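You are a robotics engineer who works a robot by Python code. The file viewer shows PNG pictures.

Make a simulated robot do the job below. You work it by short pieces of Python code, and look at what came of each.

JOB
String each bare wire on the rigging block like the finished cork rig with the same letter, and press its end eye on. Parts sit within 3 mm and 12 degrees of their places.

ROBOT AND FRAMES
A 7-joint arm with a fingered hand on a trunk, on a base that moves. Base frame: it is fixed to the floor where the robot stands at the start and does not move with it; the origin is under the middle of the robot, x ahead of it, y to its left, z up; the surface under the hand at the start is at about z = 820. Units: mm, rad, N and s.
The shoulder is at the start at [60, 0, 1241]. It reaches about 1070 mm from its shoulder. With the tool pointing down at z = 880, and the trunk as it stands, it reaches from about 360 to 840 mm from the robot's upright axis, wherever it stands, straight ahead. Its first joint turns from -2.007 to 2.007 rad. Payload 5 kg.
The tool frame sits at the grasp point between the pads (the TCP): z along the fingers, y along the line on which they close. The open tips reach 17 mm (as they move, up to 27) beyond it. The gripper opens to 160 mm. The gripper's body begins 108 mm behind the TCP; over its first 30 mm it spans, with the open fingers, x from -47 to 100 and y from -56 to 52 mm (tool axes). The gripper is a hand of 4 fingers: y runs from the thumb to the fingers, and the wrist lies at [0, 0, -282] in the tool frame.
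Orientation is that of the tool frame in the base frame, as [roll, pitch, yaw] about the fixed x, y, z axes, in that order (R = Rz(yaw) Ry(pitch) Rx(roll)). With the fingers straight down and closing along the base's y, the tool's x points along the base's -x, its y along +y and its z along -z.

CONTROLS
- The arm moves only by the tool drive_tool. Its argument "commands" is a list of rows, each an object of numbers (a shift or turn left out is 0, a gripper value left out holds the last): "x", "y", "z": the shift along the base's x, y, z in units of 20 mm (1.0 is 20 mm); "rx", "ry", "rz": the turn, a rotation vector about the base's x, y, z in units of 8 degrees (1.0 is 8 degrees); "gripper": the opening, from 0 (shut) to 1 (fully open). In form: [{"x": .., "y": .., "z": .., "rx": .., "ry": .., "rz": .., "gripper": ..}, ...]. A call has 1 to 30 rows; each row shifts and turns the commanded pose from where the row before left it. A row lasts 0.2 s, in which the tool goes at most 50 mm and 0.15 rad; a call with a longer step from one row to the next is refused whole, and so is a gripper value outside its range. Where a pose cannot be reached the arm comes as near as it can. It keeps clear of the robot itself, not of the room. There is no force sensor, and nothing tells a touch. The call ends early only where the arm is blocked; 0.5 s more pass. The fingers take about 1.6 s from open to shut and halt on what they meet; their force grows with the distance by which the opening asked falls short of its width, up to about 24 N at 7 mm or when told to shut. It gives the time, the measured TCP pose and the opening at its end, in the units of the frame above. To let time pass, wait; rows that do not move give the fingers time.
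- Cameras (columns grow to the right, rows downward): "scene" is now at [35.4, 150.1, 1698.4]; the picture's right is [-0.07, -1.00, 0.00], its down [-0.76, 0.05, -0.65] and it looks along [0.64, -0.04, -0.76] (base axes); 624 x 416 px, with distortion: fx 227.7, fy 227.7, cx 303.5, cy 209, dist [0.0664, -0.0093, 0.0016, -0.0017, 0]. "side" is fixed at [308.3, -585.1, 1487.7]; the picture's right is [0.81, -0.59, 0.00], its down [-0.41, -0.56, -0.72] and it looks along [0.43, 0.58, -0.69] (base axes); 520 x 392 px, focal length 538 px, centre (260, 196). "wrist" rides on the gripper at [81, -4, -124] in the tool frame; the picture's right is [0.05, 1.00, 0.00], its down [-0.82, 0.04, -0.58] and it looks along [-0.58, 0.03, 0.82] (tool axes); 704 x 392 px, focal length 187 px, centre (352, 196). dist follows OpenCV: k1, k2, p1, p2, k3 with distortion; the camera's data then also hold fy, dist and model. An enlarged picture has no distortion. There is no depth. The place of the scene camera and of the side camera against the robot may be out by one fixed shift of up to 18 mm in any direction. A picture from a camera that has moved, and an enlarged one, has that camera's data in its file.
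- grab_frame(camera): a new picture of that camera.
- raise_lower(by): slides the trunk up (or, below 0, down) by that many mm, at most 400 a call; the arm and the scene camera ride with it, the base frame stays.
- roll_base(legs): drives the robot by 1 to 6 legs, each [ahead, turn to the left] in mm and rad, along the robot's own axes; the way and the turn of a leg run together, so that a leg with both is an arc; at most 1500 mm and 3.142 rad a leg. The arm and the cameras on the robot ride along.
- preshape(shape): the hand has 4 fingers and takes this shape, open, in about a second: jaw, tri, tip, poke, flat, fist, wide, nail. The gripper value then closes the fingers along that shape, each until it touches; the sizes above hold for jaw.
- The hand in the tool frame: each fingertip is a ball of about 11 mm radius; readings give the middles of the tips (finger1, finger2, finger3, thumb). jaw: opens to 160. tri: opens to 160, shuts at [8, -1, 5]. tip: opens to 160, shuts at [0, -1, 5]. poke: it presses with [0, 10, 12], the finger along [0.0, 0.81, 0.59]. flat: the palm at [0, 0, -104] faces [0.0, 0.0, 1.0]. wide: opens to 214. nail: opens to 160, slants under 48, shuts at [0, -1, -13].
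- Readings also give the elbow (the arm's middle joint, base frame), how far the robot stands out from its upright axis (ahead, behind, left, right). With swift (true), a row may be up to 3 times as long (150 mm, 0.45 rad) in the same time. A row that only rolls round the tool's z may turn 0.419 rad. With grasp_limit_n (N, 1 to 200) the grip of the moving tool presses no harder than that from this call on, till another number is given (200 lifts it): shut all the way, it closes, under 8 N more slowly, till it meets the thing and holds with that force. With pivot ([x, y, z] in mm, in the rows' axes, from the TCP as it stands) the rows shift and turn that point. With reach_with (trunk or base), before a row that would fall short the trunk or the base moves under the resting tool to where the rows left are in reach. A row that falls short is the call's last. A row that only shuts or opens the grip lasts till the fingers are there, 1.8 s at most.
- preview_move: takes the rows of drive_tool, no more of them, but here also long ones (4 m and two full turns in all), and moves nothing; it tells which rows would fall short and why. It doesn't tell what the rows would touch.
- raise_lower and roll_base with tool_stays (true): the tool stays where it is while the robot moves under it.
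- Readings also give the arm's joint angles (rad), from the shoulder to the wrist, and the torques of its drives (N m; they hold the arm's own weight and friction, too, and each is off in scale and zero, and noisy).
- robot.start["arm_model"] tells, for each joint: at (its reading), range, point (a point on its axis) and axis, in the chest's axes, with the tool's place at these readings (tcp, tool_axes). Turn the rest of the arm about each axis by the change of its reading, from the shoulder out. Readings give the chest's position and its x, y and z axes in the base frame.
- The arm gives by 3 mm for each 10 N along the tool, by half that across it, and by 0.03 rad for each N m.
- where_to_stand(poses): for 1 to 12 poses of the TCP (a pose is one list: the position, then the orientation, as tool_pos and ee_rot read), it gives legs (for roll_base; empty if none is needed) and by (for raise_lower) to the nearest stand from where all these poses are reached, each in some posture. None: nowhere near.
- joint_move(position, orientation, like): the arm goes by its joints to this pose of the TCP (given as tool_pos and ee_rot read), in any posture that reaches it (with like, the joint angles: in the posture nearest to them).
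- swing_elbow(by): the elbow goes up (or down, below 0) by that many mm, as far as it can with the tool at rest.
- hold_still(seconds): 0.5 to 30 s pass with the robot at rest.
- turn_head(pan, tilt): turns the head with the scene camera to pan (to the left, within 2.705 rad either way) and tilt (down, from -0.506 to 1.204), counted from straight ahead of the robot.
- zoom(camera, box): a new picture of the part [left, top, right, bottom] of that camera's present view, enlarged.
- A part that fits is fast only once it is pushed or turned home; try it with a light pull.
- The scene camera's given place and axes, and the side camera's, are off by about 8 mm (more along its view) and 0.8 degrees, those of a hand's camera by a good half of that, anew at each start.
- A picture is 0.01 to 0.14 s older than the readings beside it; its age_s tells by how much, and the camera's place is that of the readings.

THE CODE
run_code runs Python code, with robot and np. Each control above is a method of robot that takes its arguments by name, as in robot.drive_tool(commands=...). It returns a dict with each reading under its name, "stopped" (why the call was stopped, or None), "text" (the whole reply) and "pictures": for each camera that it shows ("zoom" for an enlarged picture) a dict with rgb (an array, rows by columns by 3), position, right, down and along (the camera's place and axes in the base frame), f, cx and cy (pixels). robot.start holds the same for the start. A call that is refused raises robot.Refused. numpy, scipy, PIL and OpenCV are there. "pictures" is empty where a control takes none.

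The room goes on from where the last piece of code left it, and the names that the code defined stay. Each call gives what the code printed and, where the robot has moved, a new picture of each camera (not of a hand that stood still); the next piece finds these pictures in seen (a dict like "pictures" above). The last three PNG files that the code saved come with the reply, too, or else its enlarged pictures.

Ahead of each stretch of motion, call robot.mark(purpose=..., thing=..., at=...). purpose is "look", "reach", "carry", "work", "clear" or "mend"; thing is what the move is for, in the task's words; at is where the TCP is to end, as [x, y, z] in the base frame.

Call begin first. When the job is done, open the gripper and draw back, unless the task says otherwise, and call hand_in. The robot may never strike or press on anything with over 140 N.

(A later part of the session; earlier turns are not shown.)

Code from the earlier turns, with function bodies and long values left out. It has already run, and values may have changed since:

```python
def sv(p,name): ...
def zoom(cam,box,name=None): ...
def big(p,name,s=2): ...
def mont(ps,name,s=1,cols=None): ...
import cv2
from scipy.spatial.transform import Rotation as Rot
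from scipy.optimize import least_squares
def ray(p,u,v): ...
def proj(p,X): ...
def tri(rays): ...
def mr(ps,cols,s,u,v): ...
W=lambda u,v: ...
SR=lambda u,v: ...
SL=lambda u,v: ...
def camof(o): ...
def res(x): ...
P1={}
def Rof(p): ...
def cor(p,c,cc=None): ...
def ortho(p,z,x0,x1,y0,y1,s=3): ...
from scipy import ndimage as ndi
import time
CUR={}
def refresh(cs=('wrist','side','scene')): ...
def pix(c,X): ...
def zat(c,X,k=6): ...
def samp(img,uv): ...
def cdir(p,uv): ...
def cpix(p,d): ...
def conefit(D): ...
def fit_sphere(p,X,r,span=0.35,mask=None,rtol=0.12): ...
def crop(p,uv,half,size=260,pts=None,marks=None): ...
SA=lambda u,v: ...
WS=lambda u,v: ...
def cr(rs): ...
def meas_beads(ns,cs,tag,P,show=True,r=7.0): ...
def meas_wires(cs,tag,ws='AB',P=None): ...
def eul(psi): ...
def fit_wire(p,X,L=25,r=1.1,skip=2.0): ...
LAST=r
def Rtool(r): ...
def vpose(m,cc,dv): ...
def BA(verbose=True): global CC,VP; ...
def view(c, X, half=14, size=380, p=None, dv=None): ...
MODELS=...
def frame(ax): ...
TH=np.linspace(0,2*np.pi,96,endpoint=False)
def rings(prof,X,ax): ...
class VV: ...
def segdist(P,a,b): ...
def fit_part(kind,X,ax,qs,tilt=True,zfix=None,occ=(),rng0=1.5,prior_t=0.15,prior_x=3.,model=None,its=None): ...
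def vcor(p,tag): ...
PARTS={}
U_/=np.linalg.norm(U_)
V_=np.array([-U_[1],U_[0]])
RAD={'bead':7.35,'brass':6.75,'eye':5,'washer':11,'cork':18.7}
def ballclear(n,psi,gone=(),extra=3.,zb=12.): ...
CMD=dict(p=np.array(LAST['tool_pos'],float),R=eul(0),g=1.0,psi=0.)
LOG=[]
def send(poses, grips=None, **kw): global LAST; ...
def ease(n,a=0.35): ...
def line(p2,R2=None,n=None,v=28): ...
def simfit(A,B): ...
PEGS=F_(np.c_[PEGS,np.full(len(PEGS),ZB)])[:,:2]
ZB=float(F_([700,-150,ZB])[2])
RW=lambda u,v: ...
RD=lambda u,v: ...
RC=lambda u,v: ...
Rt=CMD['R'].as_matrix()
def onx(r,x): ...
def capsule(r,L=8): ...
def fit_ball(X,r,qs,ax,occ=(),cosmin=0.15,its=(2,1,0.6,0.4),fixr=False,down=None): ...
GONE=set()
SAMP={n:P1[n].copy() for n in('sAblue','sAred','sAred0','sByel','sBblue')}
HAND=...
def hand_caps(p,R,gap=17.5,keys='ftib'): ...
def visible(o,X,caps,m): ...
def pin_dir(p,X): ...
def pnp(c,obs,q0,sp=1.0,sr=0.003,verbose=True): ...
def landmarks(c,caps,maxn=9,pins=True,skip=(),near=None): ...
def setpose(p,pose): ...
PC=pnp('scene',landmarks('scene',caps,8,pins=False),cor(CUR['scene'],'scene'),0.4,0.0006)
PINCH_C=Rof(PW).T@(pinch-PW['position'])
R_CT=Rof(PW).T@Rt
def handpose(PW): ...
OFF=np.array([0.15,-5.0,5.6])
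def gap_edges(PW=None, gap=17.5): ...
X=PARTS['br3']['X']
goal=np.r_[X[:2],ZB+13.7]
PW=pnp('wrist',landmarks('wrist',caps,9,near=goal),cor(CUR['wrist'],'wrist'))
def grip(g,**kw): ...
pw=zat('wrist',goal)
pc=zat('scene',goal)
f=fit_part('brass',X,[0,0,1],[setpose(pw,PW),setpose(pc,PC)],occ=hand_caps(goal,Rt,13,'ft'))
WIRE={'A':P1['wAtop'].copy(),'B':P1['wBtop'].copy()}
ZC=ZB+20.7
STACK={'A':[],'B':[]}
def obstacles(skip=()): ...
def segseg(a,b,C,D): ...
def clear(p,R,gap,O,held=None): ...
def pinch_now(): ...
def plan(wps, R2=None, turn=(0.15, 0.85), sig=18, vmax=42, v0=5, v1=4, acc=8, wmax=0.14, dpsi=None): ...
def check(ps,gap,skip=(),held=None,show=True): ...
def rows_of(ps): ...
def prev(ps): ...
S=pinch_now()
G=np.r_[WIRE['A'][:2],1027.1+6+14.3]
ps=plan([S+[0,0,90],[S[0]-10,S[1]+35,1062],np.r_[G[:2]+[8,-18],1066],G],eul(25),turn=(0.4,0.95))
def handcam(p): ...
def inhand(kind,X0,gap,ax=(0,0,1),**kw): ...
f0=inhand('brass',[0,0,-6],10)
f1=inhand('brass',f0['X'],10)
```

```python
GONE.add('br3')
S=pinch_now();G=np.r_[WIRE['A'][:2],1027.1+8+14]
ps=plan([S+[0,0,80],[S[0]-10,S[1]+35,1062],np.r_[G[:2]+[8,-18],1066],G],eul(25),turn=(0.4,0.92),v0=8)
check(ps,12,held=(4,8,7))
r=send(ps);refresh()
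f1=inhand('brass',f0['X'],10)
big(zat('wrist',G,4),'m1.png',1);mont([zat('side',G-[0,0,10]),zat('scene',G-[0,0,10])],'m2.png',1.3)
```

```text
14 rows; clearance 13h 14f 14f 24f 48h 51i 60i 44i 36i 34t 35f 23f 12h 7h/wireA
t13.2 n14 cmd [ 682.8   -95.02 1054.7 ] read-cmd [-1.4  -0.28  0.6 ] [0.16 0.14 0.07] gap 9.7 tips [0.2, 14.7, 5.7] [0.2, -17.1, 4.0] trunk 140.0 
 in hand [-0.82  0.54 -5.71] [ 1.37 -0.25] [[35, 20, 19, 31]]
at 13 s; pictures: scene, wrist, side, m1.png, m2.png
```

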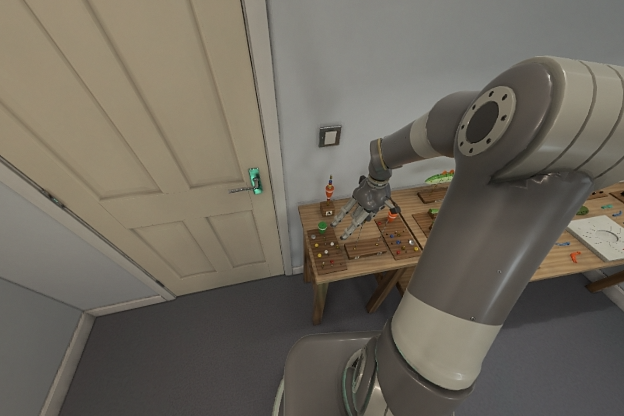

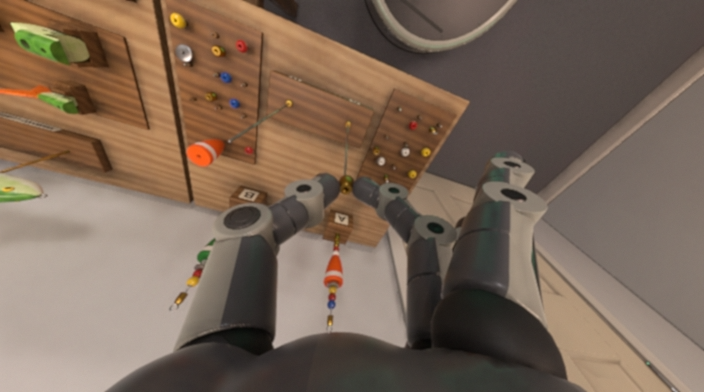

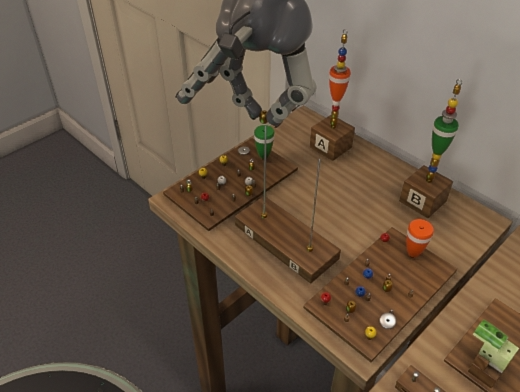

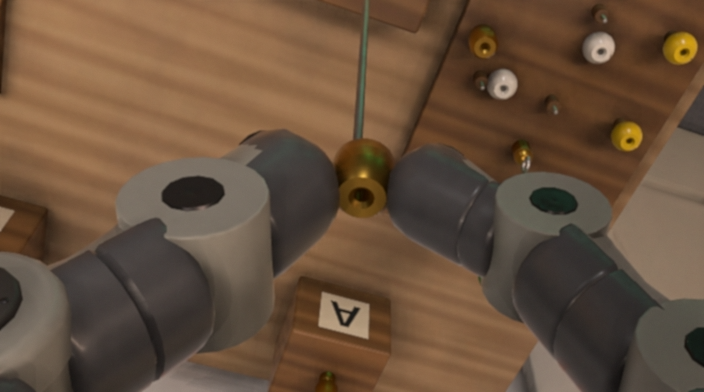

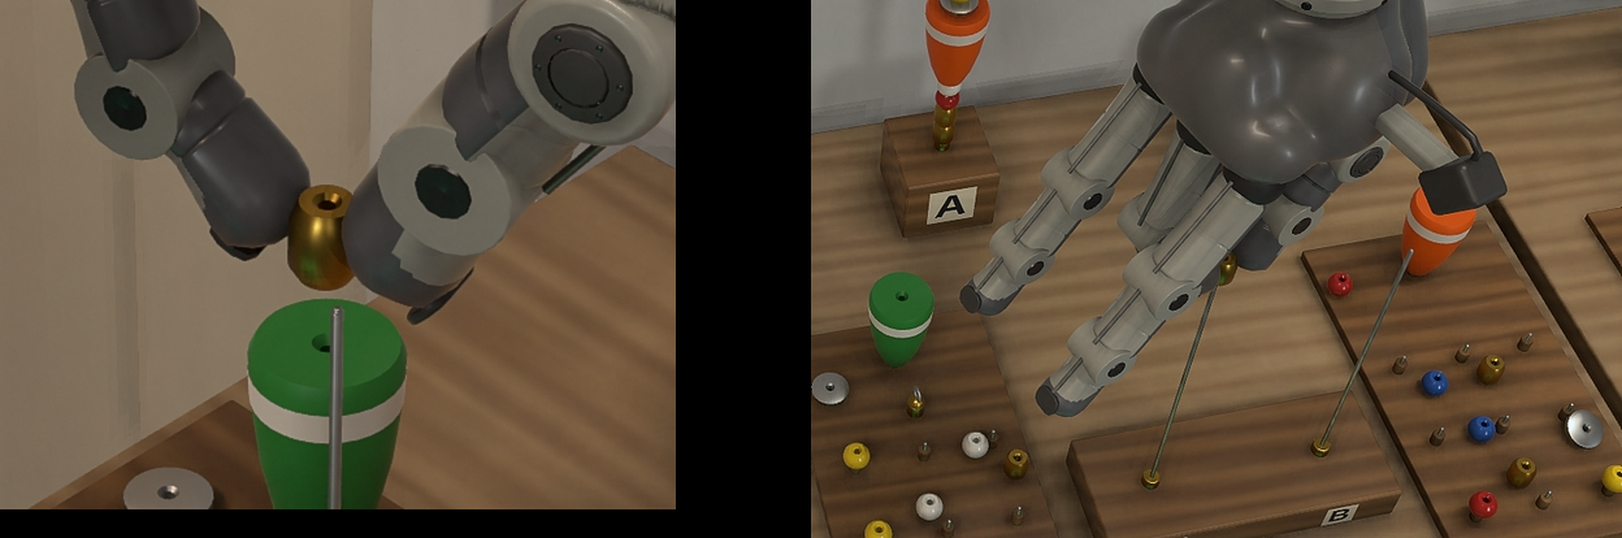

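```python
def pnp(c,obs,q0,sp=1.0,sr=0.003,verbose=True):
    R0=Rof(q0);o=q0['position']
    def res(x,raw=False):
        R=Rot.from_rotvec(x[3:]).as_matrix()@R0;es=[]
        for n,X,d,s in obs:
            if n.startswith('L'):
                nn=np.cross(R@d,[0,0,1]);es.append(np.array([(X-o-x[:3])@nn/np.linalg.norm(nn)]))
            else: es.append(np.cross(X-o-x[:3],R@d))
        if raw: return es
        return np.concatenate([e/s/np.sqrt(np.sqrt(1+(e@e)/s/s/4)) for e,(n,X,d,s) in zip(es,obs)]+[x[:3]/sp,x[3:]/sr])
    s=least_squares(res,np.zeros(6),x_scale=[1,1,1,.003,.003,.003]);x=s.x
    sd=np.sqrt(np.diag(np.linalg.inv(s.jac.T@s.jac)))
    if verbose: print(' pnp',c,x[:3],x[3:]*1000,'sd',sd[:3],' '.join('%s:%.2f'%(ob[0],np.linalg.norm(e)) for ob,e in zip(obs,res(x,True))))
    R=Rot.from_rotvec(x[3:]).as_matrix()@R0
    return dict(position=o+x[:3],right=R[:,0],down=R[:,1],along=R[:,2])
def wire_obs(w,below=14,L=35):
    X=WIRE[w]-[0,0,below];p=zat('wrist',X-[0,0,10]);f=fit_wire(p,X,L=L,skip=0.5)
    return [('L%s0'%w,X,f['l0'],0.1),('L%s1'%w,X,f['l1'],0.12)],crop(p,f['pts'][5],60,240,f['pts'])
FL=np.diag([-1.,1,-1])
def at_wire(w,kind,Xh,gap=10,line_below=14,useline=True,scene=False,ax0=None,maxn=11,**kw):
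    global PW
    hp0=pinch_now();caps=hand_caps(hp0,CMD['R'].as_matrix(),gap,'fti')
    ob=landmarks('wrist',caps+[(hp0,hp0-[0,0,10],RAD[kind])],maxn,pins=(len(GONE)>6));ims=[]
    if useline: o2,im=wire_obs(w,line_below);ob+=o2;ims.append(im)
    PW=pnp('wrist',ob,cor(CUR['wrist'],'wrist'),1.5)
    hp,hR=handpose(PW);X0=hp+hR@FL@np.asarray(Xh,float)
    qs=[setpose(zat('wrist',X0),PW),cor(zat('side',X0),'side')]
    occ=hand_caps(hp,hR,gap,'ft')
    if scene:
        PCs=pnp('scene',landmarks('scene',hand_caps(hp,hR,gap),6,pins=False),cor(CUR['scene'],'scene'),0.4,0.0006);qs.append(setpose(zat('scene',X0),PCs));occ=hand_caps(hp,hR,gap,'ftib')
    f=fit_part(kind,X0,hR@FL@np.array(ax0 if ax0 is not None else [0,0,1.]),qs,occ=occ,**kw)
    H=MODELS[kind]['H'];B=f['X']-f['ax']*({'cork':50}.get(kind,H/2));f['B']=B;f['hp']=hp;f['hR']=hR
    f['Xh']=FL@hR.T@(f['X']-hp);f['axh']=FL@hR.T@f['ax']
    print(' bottom-wiretop',B-WIRE[w]-[0,0,1.1],'tilt',np.degrees(f['ax'][:2]),'| in hand',f['Xh'],np.degrees(f['axh'][:2]),f['stat'],'| pinch-model',hp-hp0,np.degrees(Rot.from_matrix(hR@CMD['R'].as_matrix().T).as_rotvec()))
    f['ims']+=ims+[VV(qs[1],WIRE[w]+[0,0,4]).render(20,240)]
    CAL.append((CMD['p'].copy(),CMD['R'],hp,hR))
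    return f
CAL=[]
f=at_wire('A','brass',[0,0.5,-6])
mont(f['ims'],'m1.png',1.4)
```

```text
pnp wrist [-0.78 -1.09  1.12] [1.05 0.04 0.11] sd [0.21 0.14 0.11] sAblue:0.06 sAred:0.05 redR1:0.08 redL:0.08 wh2:0.04 wh1:0.04 yL1:0.05 bl1:0.03 bl2:0.07 yL2:0.02 yR:0.07 LA0:0.09 LA1:0.08
 bottom-wiretop [-2.15  1.14  7.94] tilt [ 1.31 -1.45] | in hand [ 0.15  0.76 -7.19] [ 0.91 -1.72] [[30, 20, 19, 30], [39, 24, 11, 27]] | pinch-model [-1.81  0.16  1.17] [ 0.27 -0.24  0.04]
at 13 s; pictures: m1.png
```

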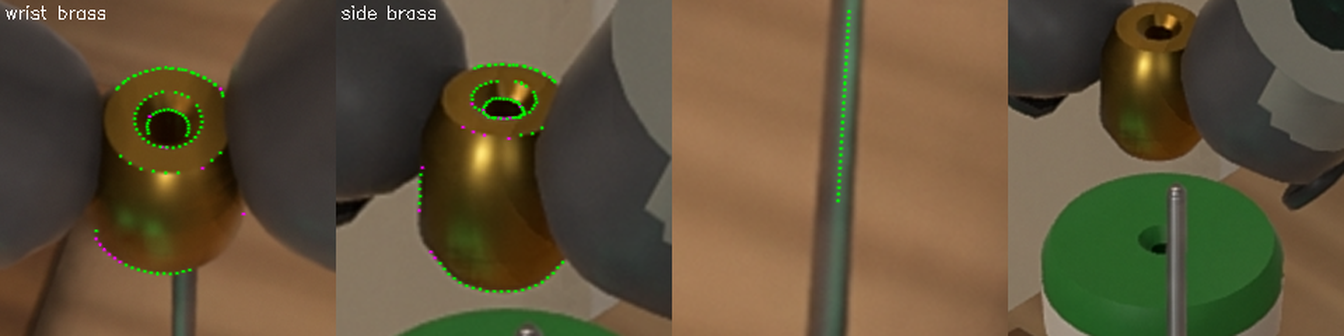

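```python
def approach(w,f,dz,fixtilt=None,n=None):
    # bring the bottom hole on to the wire's axis, then down to dz relative to the wire top
    B=f['B'];top=WIRE[w]+[0,0,1.1];h=B[2]-top[2]
    tl=np.degrees(np.arccos(f['ax'][2]));fix=tl>3 if fixtilt is None else fixtilt
    dR=Rot.from_rotvec(np.cross(f['ax'],[0,0,1])/max(np.sin(np.radians(tl)),1e-9)*np.radians(tl)) if fix else Rot.identity()
    b=B-(f['hp']-pinch_now())-CMD['p']      # hole relative to the commanded TCP
    out=[];k=max(2,int(np.ceil(tl/5)) if fix else 2);h1=max(2.5,dz) if h>2.5 else h
    lat=np.r_[(top-B)[:2],0]
    if not fix: lat[:2]-=f['ax'][:2]*max(-dz,0)/2*0.5
    for s in np.arange(1,k+1)/k:
        Rs=Rot.from_rotvec(s*dR.as_rotvec());out.append((CMD['p']+b+s*lat+[0,0,s*s*(h1-h)]-Rs.apply(b),Rs*CMD['R']))
    p,R=out[-1]
    if dz<h1:
        m=n or int(np.ceil((h1-dz)/3.5))
        out+=[(p+[0,0,(dz-h1)*s],R) for s in (np.arange(1,m+1)/m)**1.3]
    return out
r=send(approach('A',f,2.5));refresh(['wrist','side'])
f=at_wire('A','brass',f['Xh'])
mont(f['ims'],'m1.png',1.4)
```

```text
t13.8 n2 cmd [ 684.94  -96.17 1049.26] read-cmd [-2.04 -0.33 -0.86] [0.16 0.14 0.07] gap 9.7 tips [0.2, 14.7, 5.7] [0.2, -17.1, 4.0] trunk 140.0 
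 pnp wrist [-1.97 -0.85  1.61] [ 1.62  0.06 -0.12] sd [0.2  0.14 0.11] sAblue:0.05 sAred:0.06 redR1:0.09 redL:0.10 wh2:0.05 wh1:0.05 yL1:0.03 bl1:0.04 bl2:0.05 yL2:0.01 yR:0.06 LA0:0.05 LA1:0.13
 bottom-wiretop [-0.54  0.    3.23] tilt [ 1.42 -1.74] | in hand [-0.16  0.78 -6.7 ] [ 0.88 -1.93] [[29, 20, 20, 31], [38, 25, 12, 30]] | pinch-model [-2.03  0.22  1.4 ] [ 0.37 -0.2   0.02]
at 14 s; pictures: scene, wrist, side, m1.png
```

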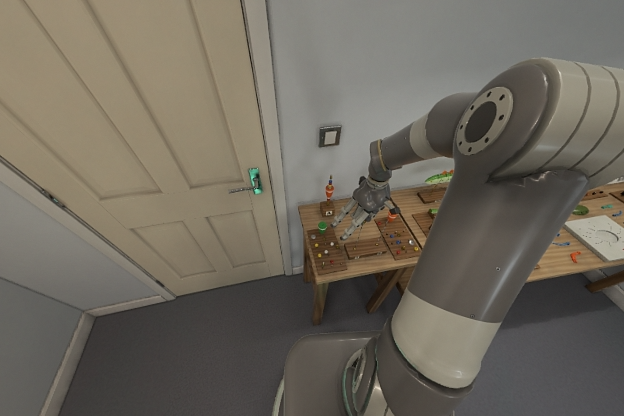

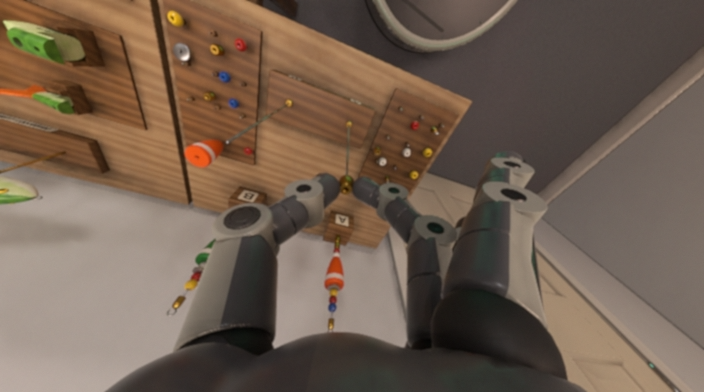

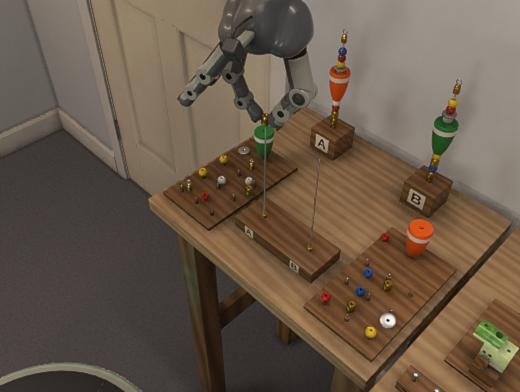

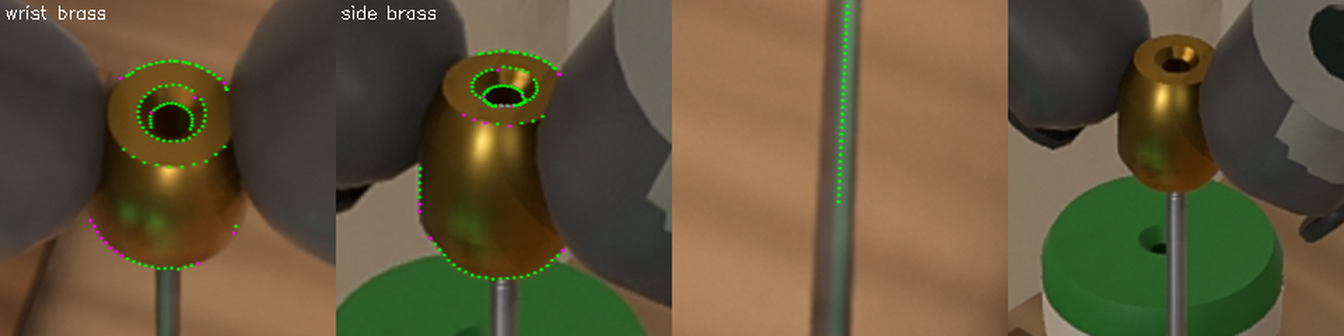

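```python
Xh=f['Xh'].copy();f['B']=f['B']+[0.15,0,0]
r=send(approach('A',f,-10));refresh(['wrist','side'])
f=at_wire('A','brass',Xh,line_below=24)
mont(f['ims'],'m1.png',1.4)
```

```text
t15.5 n6 cmd [ 685.27  -96.09 1036.02] read-cmd [-1.97 -0.31 -1.12] [0.16 0.14 0.07] gap 9.7 tips [0.2, 14.7, 5.7] [0.2, -17.1, 4.0] trunk 140.0 
 pnp wrist [-1.04 -1.05  1.43] [ 0.56 -0.44  0.34] sd [0.18 0.14 0.11] redR1:0.10 sAblue:0.05 redL:0.07 sAred:0.07 wh2:0.01 wh1:0.04 yL1:0.04 bl1:0.04 bl2:0.07 yL2:0.01 yR:0.07 LA0:0.07 LA1:0.13
 bottom-wiretop [ -0.32  -0.37 -10.52] tilt [ 0.93 -1.42] | in hand [-0.34  0.66 -6.28] [ 0.58 -1.46] [[30, 20, 21, 29], [37, 27, 16, 31]] | pinch-model [-2.09  0.01  0.47] [ 0.35 -0.21  0.02]
at 15 s; pictures: scene, wrist, side, m1.png
```

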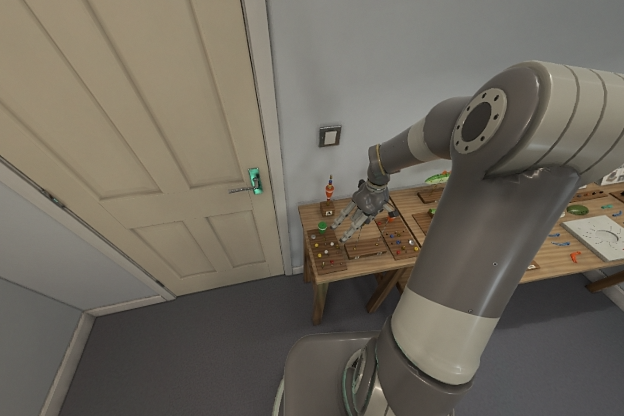

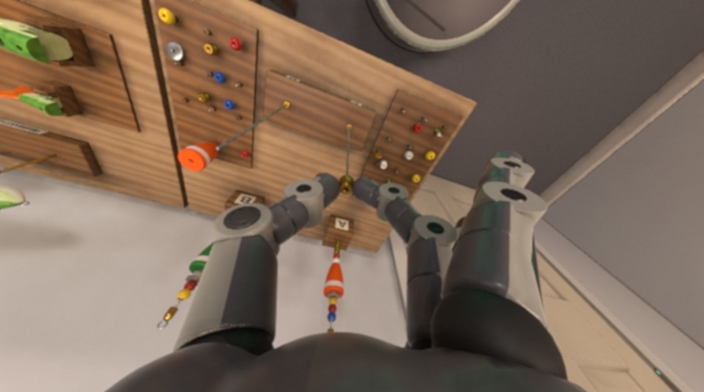

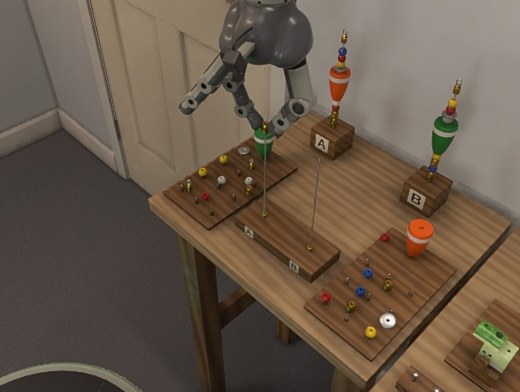

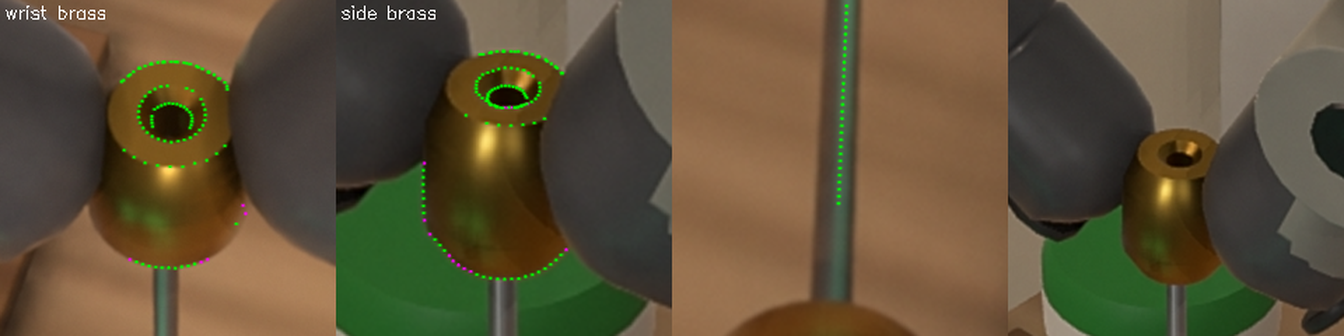

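```python
GAP={'bead':19,'brass':17.5,'eye':14,'washer':27,'cork':43}
def pinch_z(n):
    P=PARTS[n]
    if P['kind']=='cork': return P['X'][2]+1
    return max(ZB+13.4,P['X'][2]+1)
def scan(n,psis,gone=(),stack=None,zs=(0,4,10,20,35,50,70,90,120,150,180)):
    global GONE,STACK
    g0,s0=set(GONE),STACK;GONE=GONE|set(gone);STACK=stack or STACK
    O=obstacles([n]);GONE,STACK=g0,s0;P=PARTS[n];out=[]
    for ps in psis:
        R=eul(ps).as_matrix();out.append(min(clear(np.r_[P['X'][:2],pinch_z(n)+z],R,GAP[P['kind']],O) for z in zs))
    return out
psis=np.arange(-280,51,10)
print('      ',' '.join('%4d'%p for p in psis))
for n in PARTS:
    if n in GONE: continue
    s=scan(n,psis,zs=(0,10,35,70,120));print('%6s'%n,' '.join('%3.0f%s'%(c,k) if c>-4 else '   .' for c,k,m in s))
```

```text
-280 -270 -260 -250 -240 -230 -220 -210 -200 -190 -180 -170 -160 -150 -140 -130 -120 -110 -100  -90  -80  -70  -60  -50  -40  -30  -20  -10    0   10   20   30   40   50
   yL1   3f  -2f    .    .    .  -0f   5f   9f   1i   0i   1i   0i  -1i  -0f   0f  -4i    .    .    .    .    .    .    .  -1t   3t   8t   8t   6t   3t   0t  -2t  -3t  -2t  -1t
   yL2    .  -3t  -0f   1f   2i   8i   6f   2i   0i   5i   3i  -0i   4i    .    .    .    .    .    .    .    .   0i   9t   8t   8t   8t   8t   6t   4t   3t   4t   7t   0t    .
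   wh1  -0t  -1f  -4f    .    .    .    .  -2f  -3i    .  -3i  -4i    .    .    .    .    .    .    .    .    .    .    .    .    .  -4t  -1t   1t   3f  -2f    .    .    .  -4f
   wh2  -1i   3t    .    .    .    .    .    .    .    .    .    .  -4t  -2f  -2f  -0f   1f   3f  -2i    .    .    .    .    .    .    .    .    .    .    .  -3t  -3t  -2t  -2i
  redL    .    .    .  -2f  -0t   2t   5f   4f   1f  -1t    .    .    .  -4i    .    .    .    .    .    .    .    .    .   1t   4f   2f   2t   0f    .    .    .  -4f   1f  -1f
 redR1   8t  11t  12t  13t  15t  16t  13t  12t  11f   7f   4f   3f  -0f  -2f  -2f  -0f    .    .  -0b   6i   7f   9f   6i    .    .  -2i  -2i    .    .  -2i  -2t  -3t  -3t  -2t
 redR2    .  -4i  -0i  -1i   2i  -1i   0i   2f    .    .    .    .    .    .    .  -1f   6f    .    .    .    .    .    .    .   0i   0t    .    .    .    .    .    .    .  -4i
    yR   0t  -1t  -1t  -0t   1t   4t   7t   9t   8t   6t   4t   3t   5t   7t  10t  10f   7f   5f   4f   2f   2f   3f   3i   7f   9i   2i   0i   3f   3i  -0i   5f   8f  10t   7t
   bl1   1t  -2f    .    .    .  -3f  -0t   1t  -3t    .    .    .    .  -4f  -2f   0f  -2i    .    .    .    .    .    .    .  -2t  -0t  -3i    .    .    .    .    .  -3t  -1t
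   bl2    .    .  -0t  -4t    .    .    .    .    .  -2t    .    .    .  -2f  -4f    .    .    .    .    .    .    .    .    .    .    .  -4f  -3t    .    .    .    .    .    .
   br1  -2t  -3t    .    .    .    .    .  -2f  -1f  -2f   0f  -0t  -4t    .    .  -4t  -1t   2t    .    .    .    .    .    .    .  -4i    .  -4i  -3i    .  -3f    .    .  -4f
   br2  -0f    .    .    .    .    .    .    .  -3t  -2t  -4t    .  -4t  -2t  -0f   2f   1i    .    .    .    .    .    .    .    .    .  -2f   1f    .    .  -4i  -4i    .    .
   brL    .    .    .    .    .    .    .    .    .    .    .    .  -4i   6f   6t   3t  -0t  -3t    .    .    .    .    .    .    .    .    .  -4f  -1t  -0t   1t  -1i   1i   5f
  eye1    .    .  -3t  -4t  -3t  -0t   3t   4f   1f   0f  -4i  -3i  -0t  -4i    .    .    .    .    .    .    .    .  -4f  -0f   4f   3t   1t   1t   1t  -0t  -0t  -1f  -3f    .
  eye2    .    .    .    .    .    .    .    .  -4i  -3i  -1i   7t   7f   4f   1f  -2f    .    .    .    .    .    .    .    .    .    .  -1f   2f   5f   8f   6t   3t  -1t    .
 washL   3i   0i  -2f  -0f   2i  -1i  -1i  -3f    .    .    .    .    .    .    .    .    .    .    .   5t   4t   5t   8t  11t   6t   2t  -3t    .    .    .    .    .    .    .
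 washR    .    .    .    .  -2t  -1t   0t   2t   4t   4t   5t   7t   8t   7t   8t   5t   1t  -4t    .    .    .    .    .    .    .   2f   1i  -1i  -1i   1i  -0i  -0i   4f   8f
 green  26f  24f  23f  23f  24f  20i  28f  24i  21b  21b  27b  37b  40t  29i  11i    .    .    .    .    .  -0i  20i  22t  24t  26t  30t  33t  36t  40t  43f  42f  40f  37f  33f
orange  33i  45i  45i  41t  38t  38t  42t  43t  40t  38t  36t  36t  27b  21b  20b  26b  35b  47t  32i  14i    .    .    .    .    .  -3i  17i  35i  39f  39f  39f  28i  20i  29i
at 15 s; pictures: none, as the robot has not moved
```

```python
for L in LOG: print(L['r']['time'],L['r']['fingertips'][0],L['r']['fingertips'][2])
HAND['f']=[([0,19,0.9],[0,39,-16],10.5),([0,39,-16],[0,52,-57],12.0),([0,52,-57],[0,33,-107],13)]
HAND['t']=[([0,-21.5,-0.9],[0,-32,-21.8],12.8),([0,-32,-21.8],[0,-56,-55],14.5),([0,-56,-55],[0,-42,-110],17)]
HAND['i']=[c for s in(1,-1) for c in(([s*30,114,-11],[s*30,98,-33],10.6),([s*30,121,-17],[s*30,103,-38],10.6),([s*30,100,-35],[s*30,33,-107],13))]
def overlay(q,caps):
    im=q['rgb'].copy()
    for a,b,r in caps:
        pts=[]
        for c in(a,b):
            d=c-q['position'];d/=np.linalg.norm(d);F=frame(d);pts.append(c+r*(np.cos(TH)[:,None]*F[:,0]+np.sin(TH)[:,None]*F[:,1]))
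        uv=proj(q,np.concatenate(pts)).astype(np.float32);cv2.polylines(im,[np.round(cv2.convexHull(uv)*8).astype(np.int32)],True,(0,255,0),1,cv2.LINE_AA,3)
    return im
hp,hR=f['hp'],f['hR'];caps=hand_caps(hp,hR,9.7)
a=cor(zat('side',hp+hR@[0,30,-45],2.6),'side');b=cor(zat('scene',hp+hR@[0,30,-60],5),'scene')
# block top corners
qb=cor(zoom('side',[225,190,350,285]),'side');qb['cam']='side'
m=(WIRE['A']+WIRE['B'])[:2]/2;im=qb['rgb'].copy()
cv2.polylines(im,[proj(qb,np.array([np.r_[m+i*34*U_+j*86*V_,ZB+16] for i,j in((1,1),(1,-1),(-1,-1),(-1,1))])).astype(np.int32)],True,(0,255,0),1)
for w in'AB': cv2.circle(im,tuple(int(x) for x in proj(qb,np.r_[WIRE[w][:2],ZC])),2,(255,0,255),-1)
mont([overlay(a,caps),overlay(b,caps),im],'m1.png',1.35,2)
```

```text
5.2 [31.3, 120.0, -11.3] [-29.9, 119.4, -11.7]
6.6 [29.8, 121.9, -13.3] [-29.7, 120.8, -13.0]
7.9 [29.8, 121.9, -13.3] [-29.7, 120.8, -13.0]
9.0 [30.8, 114.1, -6.1] [-29.9, 113.6, -5.7]
10.1 [30.4, 111.0, -4.1] [-30.1, 111.1, -4.1]
13.2 [30.4, 111.0, -4.1] [-30.1, 111.1, -4.1]
13.8 [30.4, 111.0, -4.1] [-30.1, 111.1, -4.1]
15.5 [30.4, 111.0, -4.1] [-30.1, 111.1, -4.1]
at 15 s; pictures: m1.png
```

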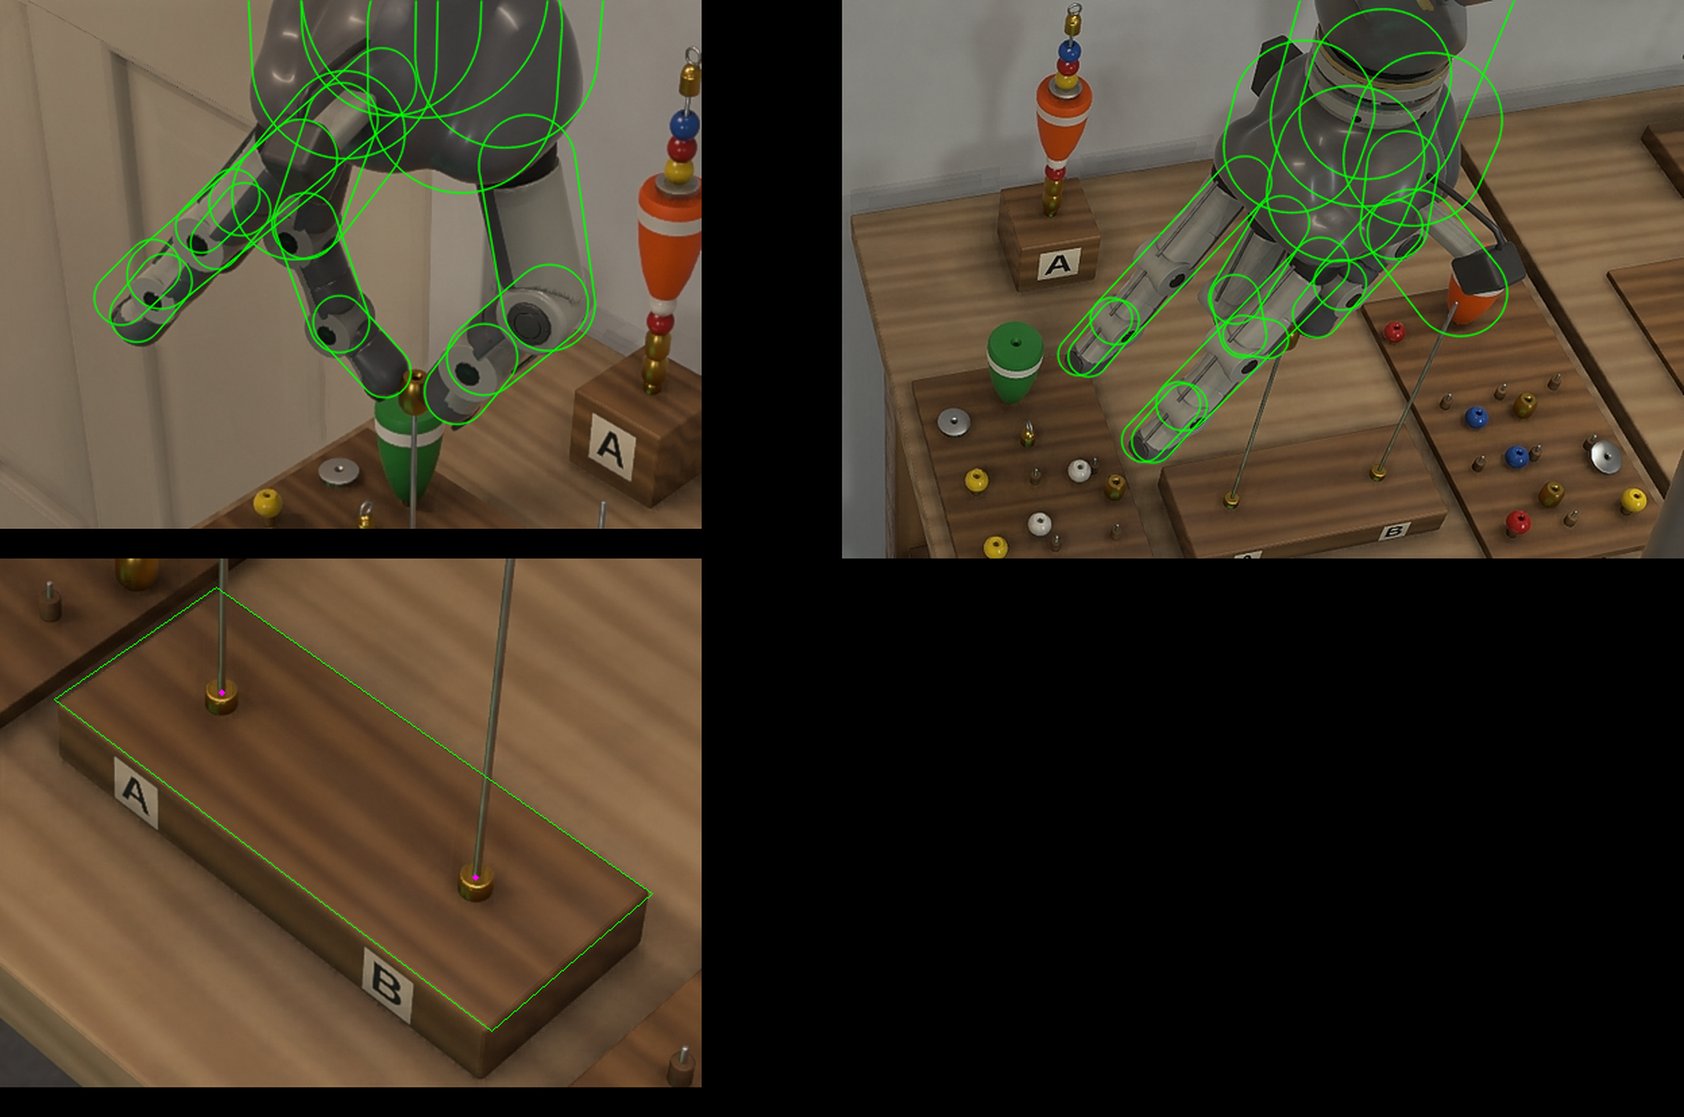

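```python
HAND['i']=[c for s in(1,-1) for c in(([s*30,111,-9],[s*30,96,-32],10.6),([s*30,121,-17],[s*30,103,-38],10.6),([s*30,99,-35],[s*30,33,-107],13))]
HAND['b']=[([sx,sy,-140],[sx,sy,-160],30) for sx in(-18,18) for sy in(-25,24)]+[([0,0,-165],[0,0,-290],40),([50,3,-150],[87,3,-133],18),([-48,0,-170],[-48,0,-205],17)]
ZC=ZB+21
GAP={'bead':18.5,'brass':17.5,'eye':14,'washer':26,'cork':43}
psis=np.arange(-280,46,5)
def clear_all(p,R,gap,C,D,rr):
    return np.min([segseg(a,b,C,D)-rr-r for a,b,r in hand_caps(p,R,gap)],0)
TAB={}
t0=time.time()
for n,P in PARTS.items():
    if n in GONE: continue
    O=obstacles([n])
    for w,z in(('A',ZC+56.2),('B',ZC+56.2)):
        X=WIRE[w];O+=[('low'+w,np.r_[X[:2],ZC],np.r_[X[:2],z],7.5),('cork'+w,np.r_[X[:2],z+30],np.r_[X[:2],z+54],19.5),('cork'+w,np.r_[X[:2],z+54],X+[0,0,14],8)]
    C=np.array([o[1] for o in O]);D=np.array([o[2] for o in O]);rr=np.array([o[3] for o in O]);nm=np.array([o[0] for o in O])
    M=np.array([np.min([clear_all(np.r_[P['X'][:2],pinch_z(n)+z],eul(ps).as_matrix(),GAP[P['kind']],C,D,rr) for z in(0,6,18,35,60,90,130)],0) for ps in psis])
    keys=[k if (k in PARTS or k.startswith('cork')) else 'static' for k in nm];keys=np.array(keys)
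    # tall things need more room than pegs
    tall=np.array([k.startswith(('wire','cork','low','sA','sB')) or k in('green','orange') for k in nm]);M=np.where(tall[None],M-4,M)
    TAB[n]={k:M[:,keys==k].min(1) for k in set(keys)}
print(time.time()-t0)
COL={'br1':'brass','br2':'brass','br3':'brass','brL':'brass','redL':'red','redR1':'red','redR2':'red','wh1':'white','wh2':'white','yL1':'yellow','yL2':'yellow','yR':'yellow','bl1':'blue','bl2':'blue','washL':'washer','washR':'washer','eye1':'eye','eye2':'eye','green':'green','orange':'orange'}
SEQ={'A':['brass','brass','red','white','orange','washer','yellow','red','blue','eye'],'B':['brass','blue','brass','yellow','green','white','washer','red','yellow','eye']}
def cl(n,gone,iA,iB):
    return np.min([v for k,v in TAB[n].items() if k not in gone and not(k=='corkA' and iA<5) and not(k=='corkB' and iB<5)],0)
def turn(ps): return np.minimum(np.abs(ps-np.clip(ps,22,40)),np.abs(ps-np.clip(ps,-160,-105)))
def search(iA,iB,gone,switch=1.5):
    beam=[(0,iA,iB,frozenset(gone),'A',1,[])]
    while beam[0][1]+beam[0][2]<20:
        nb={}
        for c,a,b,g,lw,lg,pl in beam:
            for w,i in(('A',a),('B',b)):
                if i>=10: continue
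                for n in TAB:
                    if n in g or COL[n]!=SEQ[w][i]: continue
                    k=cl(n,g,a,b);pen=np.maximum(0,4-k)**2*0.6+turn(psis)/90
                    for grp in(0,1):
                        m=(psis>-50) if grp else (psis<=-50);j=np.where(m)[0][pen[m].argmin()]
                        c2=c+pen[j]+switch*(w!=lw)+0.8*(grp!=lg);key=(a+(w=='A'),b+(w=='B'),g|{n},w,grp)
                        if key not in nb or nb[key][0]>c2: nb[key]=(c2,*key,pl+[(w,n,int(psis[j]),round(float(k[j]),1))])
        beam=sorted(nb.values(),key=lambda x:x[0])[:1500]
    return beam[0][0],beam[0][-1]
print(search(1,0,GONE))
print(search(1,0,GONE,20))
```

```text
23.789297819137573
(np.float64(6.389055017533179), [('A', 'brL', -145, 7.9), ('A', 'redR1', -95, 4.5), ('B', 'br2', -125, 2.7), ('B', 'bl2', -170, 4.2), ('B', 'br1', -125, 4.2), ('B', 'yR', -160, 5.0), ('B', 'green', -160, 41.0), ('B', 'wh2', -100, 3.9), ('B', 'washL', -120, 5.6), ('B', 'redL', -215, 5.4), ('B', 'yL1', -120, 4.3), ('B', 'eye2', -160, 12.7), ('A', 'wh1', -120, 5.0), ('A', 'orange', -160, 24.7), ('A', 'washR', -160, 10.6), ('A', 'yL2', -160, 4.6), ('A', 'redR2', -155, 4.1), ('A', 'bl1', -110, 4.0), ('A', 'eye1', -215, 5.5)])
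(np.float64(27.6688022125881), [('A', 'brL', 45, 5.5), ('A', 'redL', -35, 3.9), ('A', 'wh1', -5, 3.0), ('A', 'orange', 25, 30.5), ('A', 'washR', 40, 4.9), ('A', 'yL2', 25, 5.8), ('A', 'redR1', -95, 4.5), ('A', 'bl2', -270, 1.9), ('A', 'eye1', -215, 4.8), ('B', 'br1', -125, 4.2), ('B', 'bl1', -65, 5.3), ('B', 'br2', -120, 3.7), ('B', 'yL1', -140, 7.4), ('B', 'green', -160, 41.0), ('B', 'wh2', -100, 3.9), ('B', 'washL', -120, 5.6), ('B', 'redR2', -155, 4.1), ('B', 'yR', -160, 5.0), ('B', 'eye2', -160, 15.5)])
at 15 s; pictures: none, as the robot has not moved
```

```python
def best(n,gone,iA,iB,top=5):
    k=cl(n,gone,iA,iB);out=[]
    for j in np.argsort(-k):
        if all(abs(psis[j]-o[0])>12 for o in out):
            lim=min((v[j],kk) for kk,v in TAB[n].items() if kk not in gone and not(kk=='corkA' and iA<5) and not(kk=='corkB' and iB<5))
            out.append((int(psis[j]),round(float(k[j]),1),str(lim[1])))
        if len(out)>=top:break
    print(n,out)
for n in('br1','br2','brL'): best(n,GONE,1,0)
g=GONE|{'br2','redR1','wh1','orange','washR','yR','redL'}
for n in('bl1','bl2'): best(n,g,8,0)
g=GONE|{'br1','redR1','wh1','orange','washR','yR','redL'}
for n in('bl1','bl2'): best(n,g,8,0)
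print(search(1,0,GONE,3.5))
```

```text
br1 [(-175, 1.5, 'redR1'), (-110, 1.3, 'static'), (-200, 0.3, 'yR'), (-280, -1.9, 'static'), (-125, -2.2, 'redR1')]
br2 [(-125, 2.7, 'bl1'), (-10, 0.5, 'bl2'), (-140, -0.9, 'static'), (-195, -1.1, 'static'), (-280, -1.5, 'orange')]
brL [(-145, 7.9, 'static'), (45, 5.5, 'yL1'), (-130, 2.9, 'static'), (25, 1.5, 'eye1'), (10, -0.5, 'static')]
bl1 [(-115, 2.9, 'static'), (-280, 1.2, 'br1'), (-215, 1.1, 'bl2'), (-30, 0.5, 'static'), (-130, -0.4, 'static')]
bl2 [(-170, 4.2, 'static'), (-270, 1.9, 'static'), (-90, 1.4, 'static'), (-115, 0.9, 'static'), (-185, -0.5, 'static')]
bl1 [(-95, 2.8, 'br2'), (-275, 2.7, 'br2'), (-40, 1.9, 'bl2'), (-215, 1.1, 'bl2'), (-125, 0.1, 'br2')]
bl2 [(-270, 1.9, 'static'), (-90, 1.4, 'static'), (-115, 0.9, 'static'), (-255, -1.6, 'static'), (-190, -2.0, 'static')]
(np.float64(10.38905501753318), [('A', 'brL', -145, 7.9), ('A', 'redR1', -95, 4.5), ('B', 'br2', -125, 2.7), ('B', 'bl2', -170, 4.2), ('B', 'br1', -125, 4.2), ('B', 'yR', -160, 5.0), ('B', 'green', -160, 41.0), ('B', 'wh2', -100, 3.9), ('B', 'washL', -120, 5.6), ('B', 'redL', -215, 5.4), ('B', 'yL1', -120, 4.3), ('B', 'eye2', -160, 12.7), ('A', 'wh1', -120, 5.0), ('A', 'orange', -160, 24.7), ('A', 'washR', -160, 10.6), ('A', 'yL2', -160, 4.6), ('A', 'redR2', -155, 4.1), ('A', 'bl1', -110, 4.0), ('A', 'eye1', -215, 5.5)])
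at 15 s; pictures: none, as the robot has not moved
```

```python
CAL.insert(0,(np.array([784.51,-303.13,846.4]),eul(-10),goal+[0.08,-0.05,0.58],eul(-10).as_matrix()))
WOFF=np.zeros(3)
def recal(verbose=True):
    global OFF,WOFF
    def res(x): return np.concatenate([(p+R.apply(x[:3])+x[3:]-hp)/0.5 for p,R,hp,hR in CAL]+[(x[:3]-[0,-0.3,4.9])/[0.7,0.7,0.1],x[3:]/5])
    x=least_squares(res,np.r_[OFF,WOFF]).x;OFF,WOFF=x[:3],x[3:]
    if verbose: print(' OFF',OFF,'WOFF',WOFF,'rms',np.std(res(x)[:-6].reshape(-1,3),0)*0.5)
recal()
def pinch_now(): return CMD['p']+CMD['R'].apply(OFF)+WOFF
_plan=plan
def plan2(*a,**k): return [(p-WOFF,R) for p,R in _plan(*a,**k)]
def check(ps,gap,skip=(),held=None,show=True):
    O=obstacles(skip);p0,R0=CMD['p'],CMD['R'];res=[]
    for i,(p,R) in enumerate(ps):
        w=(R*R0.inv()).as_rotvec();n=int(max(np.linalg.norm(p-p0),np.linalg.norm(w)*130)/6)+1;g=gap[i] if np.ndim(gap) else gap;b=[]
        for s in np.arange(1,n+1)/n:
            Rs=Rot.from_rotvec(s*w)*R0;b.append(clear(p0+s*(p-p0)+Rs.apply(OFF)+WOFF,Rs.as_matrix(),g,O,held))
        res.append(min(b));p0,R0=p,R
    if show: print(len(ps),'rows; clearance',' '.join('%.0f%s%s'%(c,k,'/'+n if c<12 else '') for c,k,n in res))
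    return res
def hover_of(n,dz=14): return np.r_[PARTS[n]['X'][:2],pinch_z(n)+dz]
S=pinch_now();G=hover_of('brL');print(S)
ps=plan2([S+[0,0,32],np.r_[G[:2],1064],G],eul(43),turn=(0.08,0.35),sig=14)
c=check(ps,17.5);prev(ps+[(ps[-1][0]-[0,0,15],ps[-1][1])])
```

```text
OFF [-0.18 -0.81  4.9 ] WOFF [-0.62 -3.87  0.2 ] rms [0.23 0.15 0.39]
[ 685.15 -100.62 1031.32]
12 rows; clearance 8f/wireA 14f 22t 30t 44t 47t 47t 32b 17b 16b 13f 7f/brL
every row is in reach
at 15 s; pictures: scene, wrist, side
```

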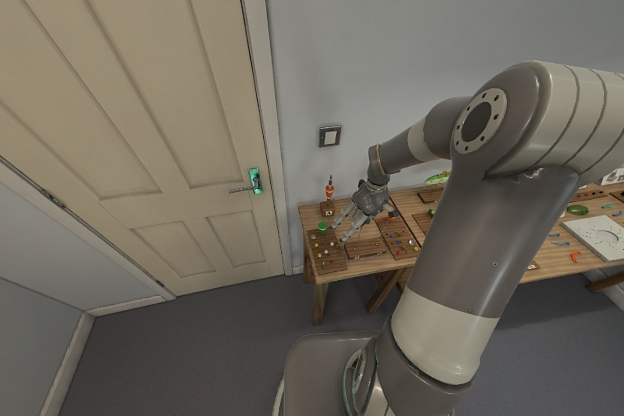

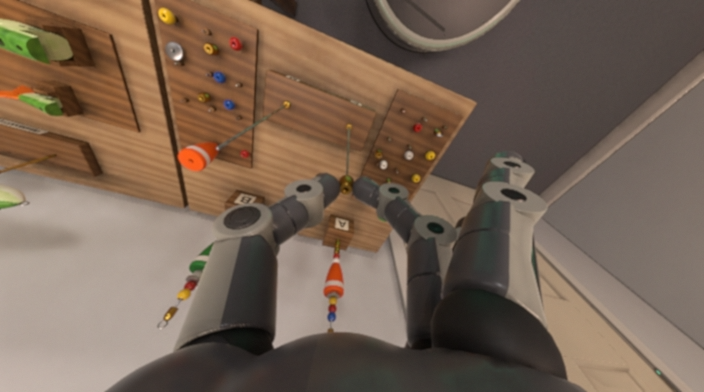

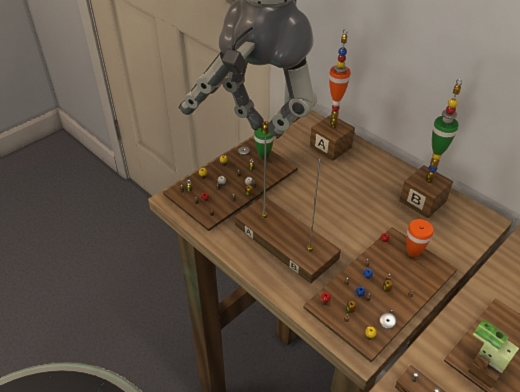

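```python
robot.mark(purpose='clear',thing='brass weight on wire A',at=[float(a) for a in CMD['p']+[0,0,30]])
r=grip(17.5/160);refresh(['wrist','side'])
def stackview(w,half=100,size=420):
    X=np.r_[WIRE[w][:2],ZC+half-5];return view('side',X,half,size,p=zat('side',X,2.6 if half>60 else 5))
e,pw=gap_edges();print(e,LAST['fingertips'])
mont([stackview('A'),view('side',np.r_[WIRE['A'][:2],ZC+10],20,420)],'m1.png')
```

```text
t16.8 n1 cmd [ 685.27  -96.09 1036.02] read-cmd [-1.87 -0.31 -1.02] [0.16 0.14 0.07] gap 16.3 tips [-0.5, 19.7, 5.5] [0.2, -22.3, 4.2] trunk 140.0 
[[-8.44 -3.91]
 [ 8.88  1.04]] [[30.0, 120.5, -10.9], [-0.5, 19.7, 5.5], [-29.9, 120.7, -11.1], [0.2, -22.3, 4.2]]
at 17 s; pictures: scene, wrist, side, m1.png
```

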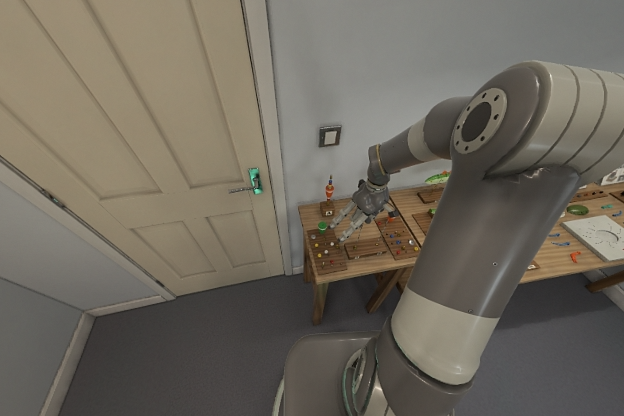

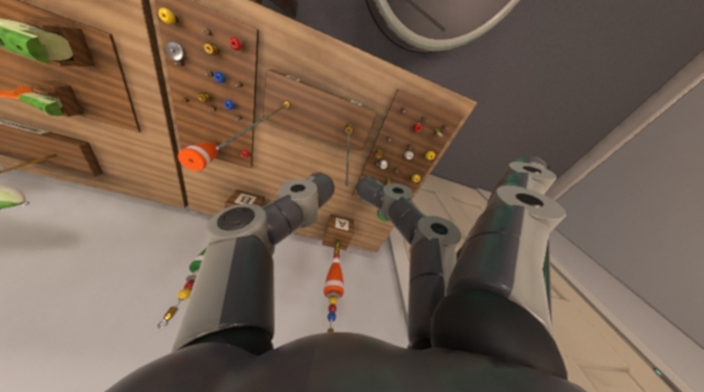

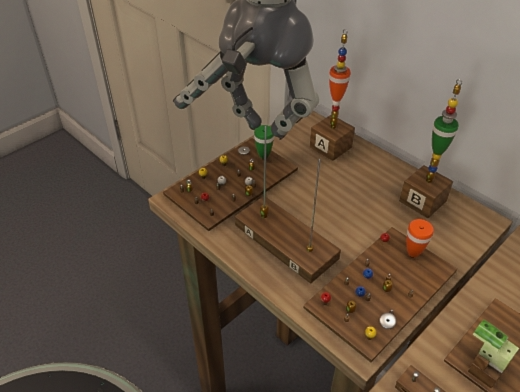

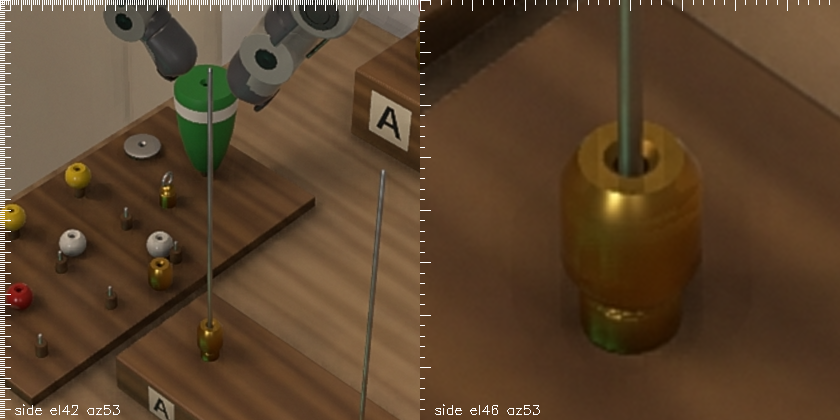

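```python
STACK['A'].append('brass')
def at_part(n,gap=None,show=True):
    global PW
    P=PARTS[n];gap=gap or GAP[P['kind']];refresh(['wrist','side'])
    hp0=pinch_now();caps=hand_caps(hp0,CMD['R'].as_matrix(),gap,'fti')
    ob=landmarks('wrist',caps,9,skip=[n],near=P['X']);p=zat('wrist',P['X']);q=cor(p,'wrist')
    PW=pnp('wrist',ob,cor(CUR['wrist'],'wrist'),1.5,verbose=False);hp,hR=handpose(PW)
    f=fit_part(P['kind'],P['X'],P['ax'],[setpose(p,PW)],tilt=False,zfix=P['X'][2],occ=hand_caps(hp,hR,gap,'ft'))
    d=Rof(PW).T@(f['X']-PW['position']);ob.append((n,P['X'],d/np.linalg.norm(d),0.12))
    print(' seen-map',f['X']-P['X'],f['stat'])
    PW=pnp('wrist',ob,cor(CUR['wrist'],'wrist'),1.5);hp,hR=handpose(PW)
    e,pw=gap_edges(gap=gap);yc=e[:,0].mean()
    Xh=FL@hR.T@(P['X']-hp);print(' part in hand',Xh,'edges',e[:,0],'| pinch above board %.2f'%(hp[2]-ZB),'pinch-model',hp-hp0,np.degrees(Rot.from_matrix(hR@CMD['R'].as_matrix().T).as_rotvec()))
    CAL.append((CMD['p'].copy(),CMD['R'],hp,hR))
    f.update(hp=hp,hR=hR,Xh=Xh,yc=yc,pw=pw);return f
def godown(n,f,z=None,yc=0.4,rows=4):
    goal=np.r_[PARTS[n]['X'][:2],z or pinch_z(n)]-f['hR'][:,1]*yc;d=goal-f['hp'];s=ease(rows)
    return [(CMD['p']+np.r_[d[:2]*min(1,2*(i+1)/rows),d[2]*s[i]],CMD['R']) for i in range(rows)]
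robot.mark(purpose='reach',thing='second brass weight for wire A',at=[float(a) for a in hover_of('brL',5)])
r=send(ps);f=at_part('brL')
mont([f['pw'],zat('side',PARTS['brL']['X']+[0,0,15])],'m1.png')
```

```text
t19.6 n12 cmd [704.52 -24.34 859.2 ] read-cmd [-1.52  0.24 -0.5 ] [-0.27 -0.01  0.01] gap 17.3 tips [0.4, 19.7, 5.8] [0.2, -22.3, 4.2] trunk 140.0 
 seen-map [-0.09 -0.1   0.  ] [[36, 17, 30, 31]]
 pnp wrist [-1.42 -1.41 -0.36] [-0.63  1.58  0.77] sd [0.47 0.43 0.36] p8:0.29 p5:0.12 redL:0.12 p7:0.15 p2:0.30 p1:0.43 brL:0.04
 part in hand [ -0.22   0.36 -18.67] edges [-8.33  9.54] | pinch above board 26.73 pinch-model [ 0.36 -0.1  -0.67] [-0.03 -0.15  0.01]
at 20 s; pictures: scene, wrist, side, m1.png
```

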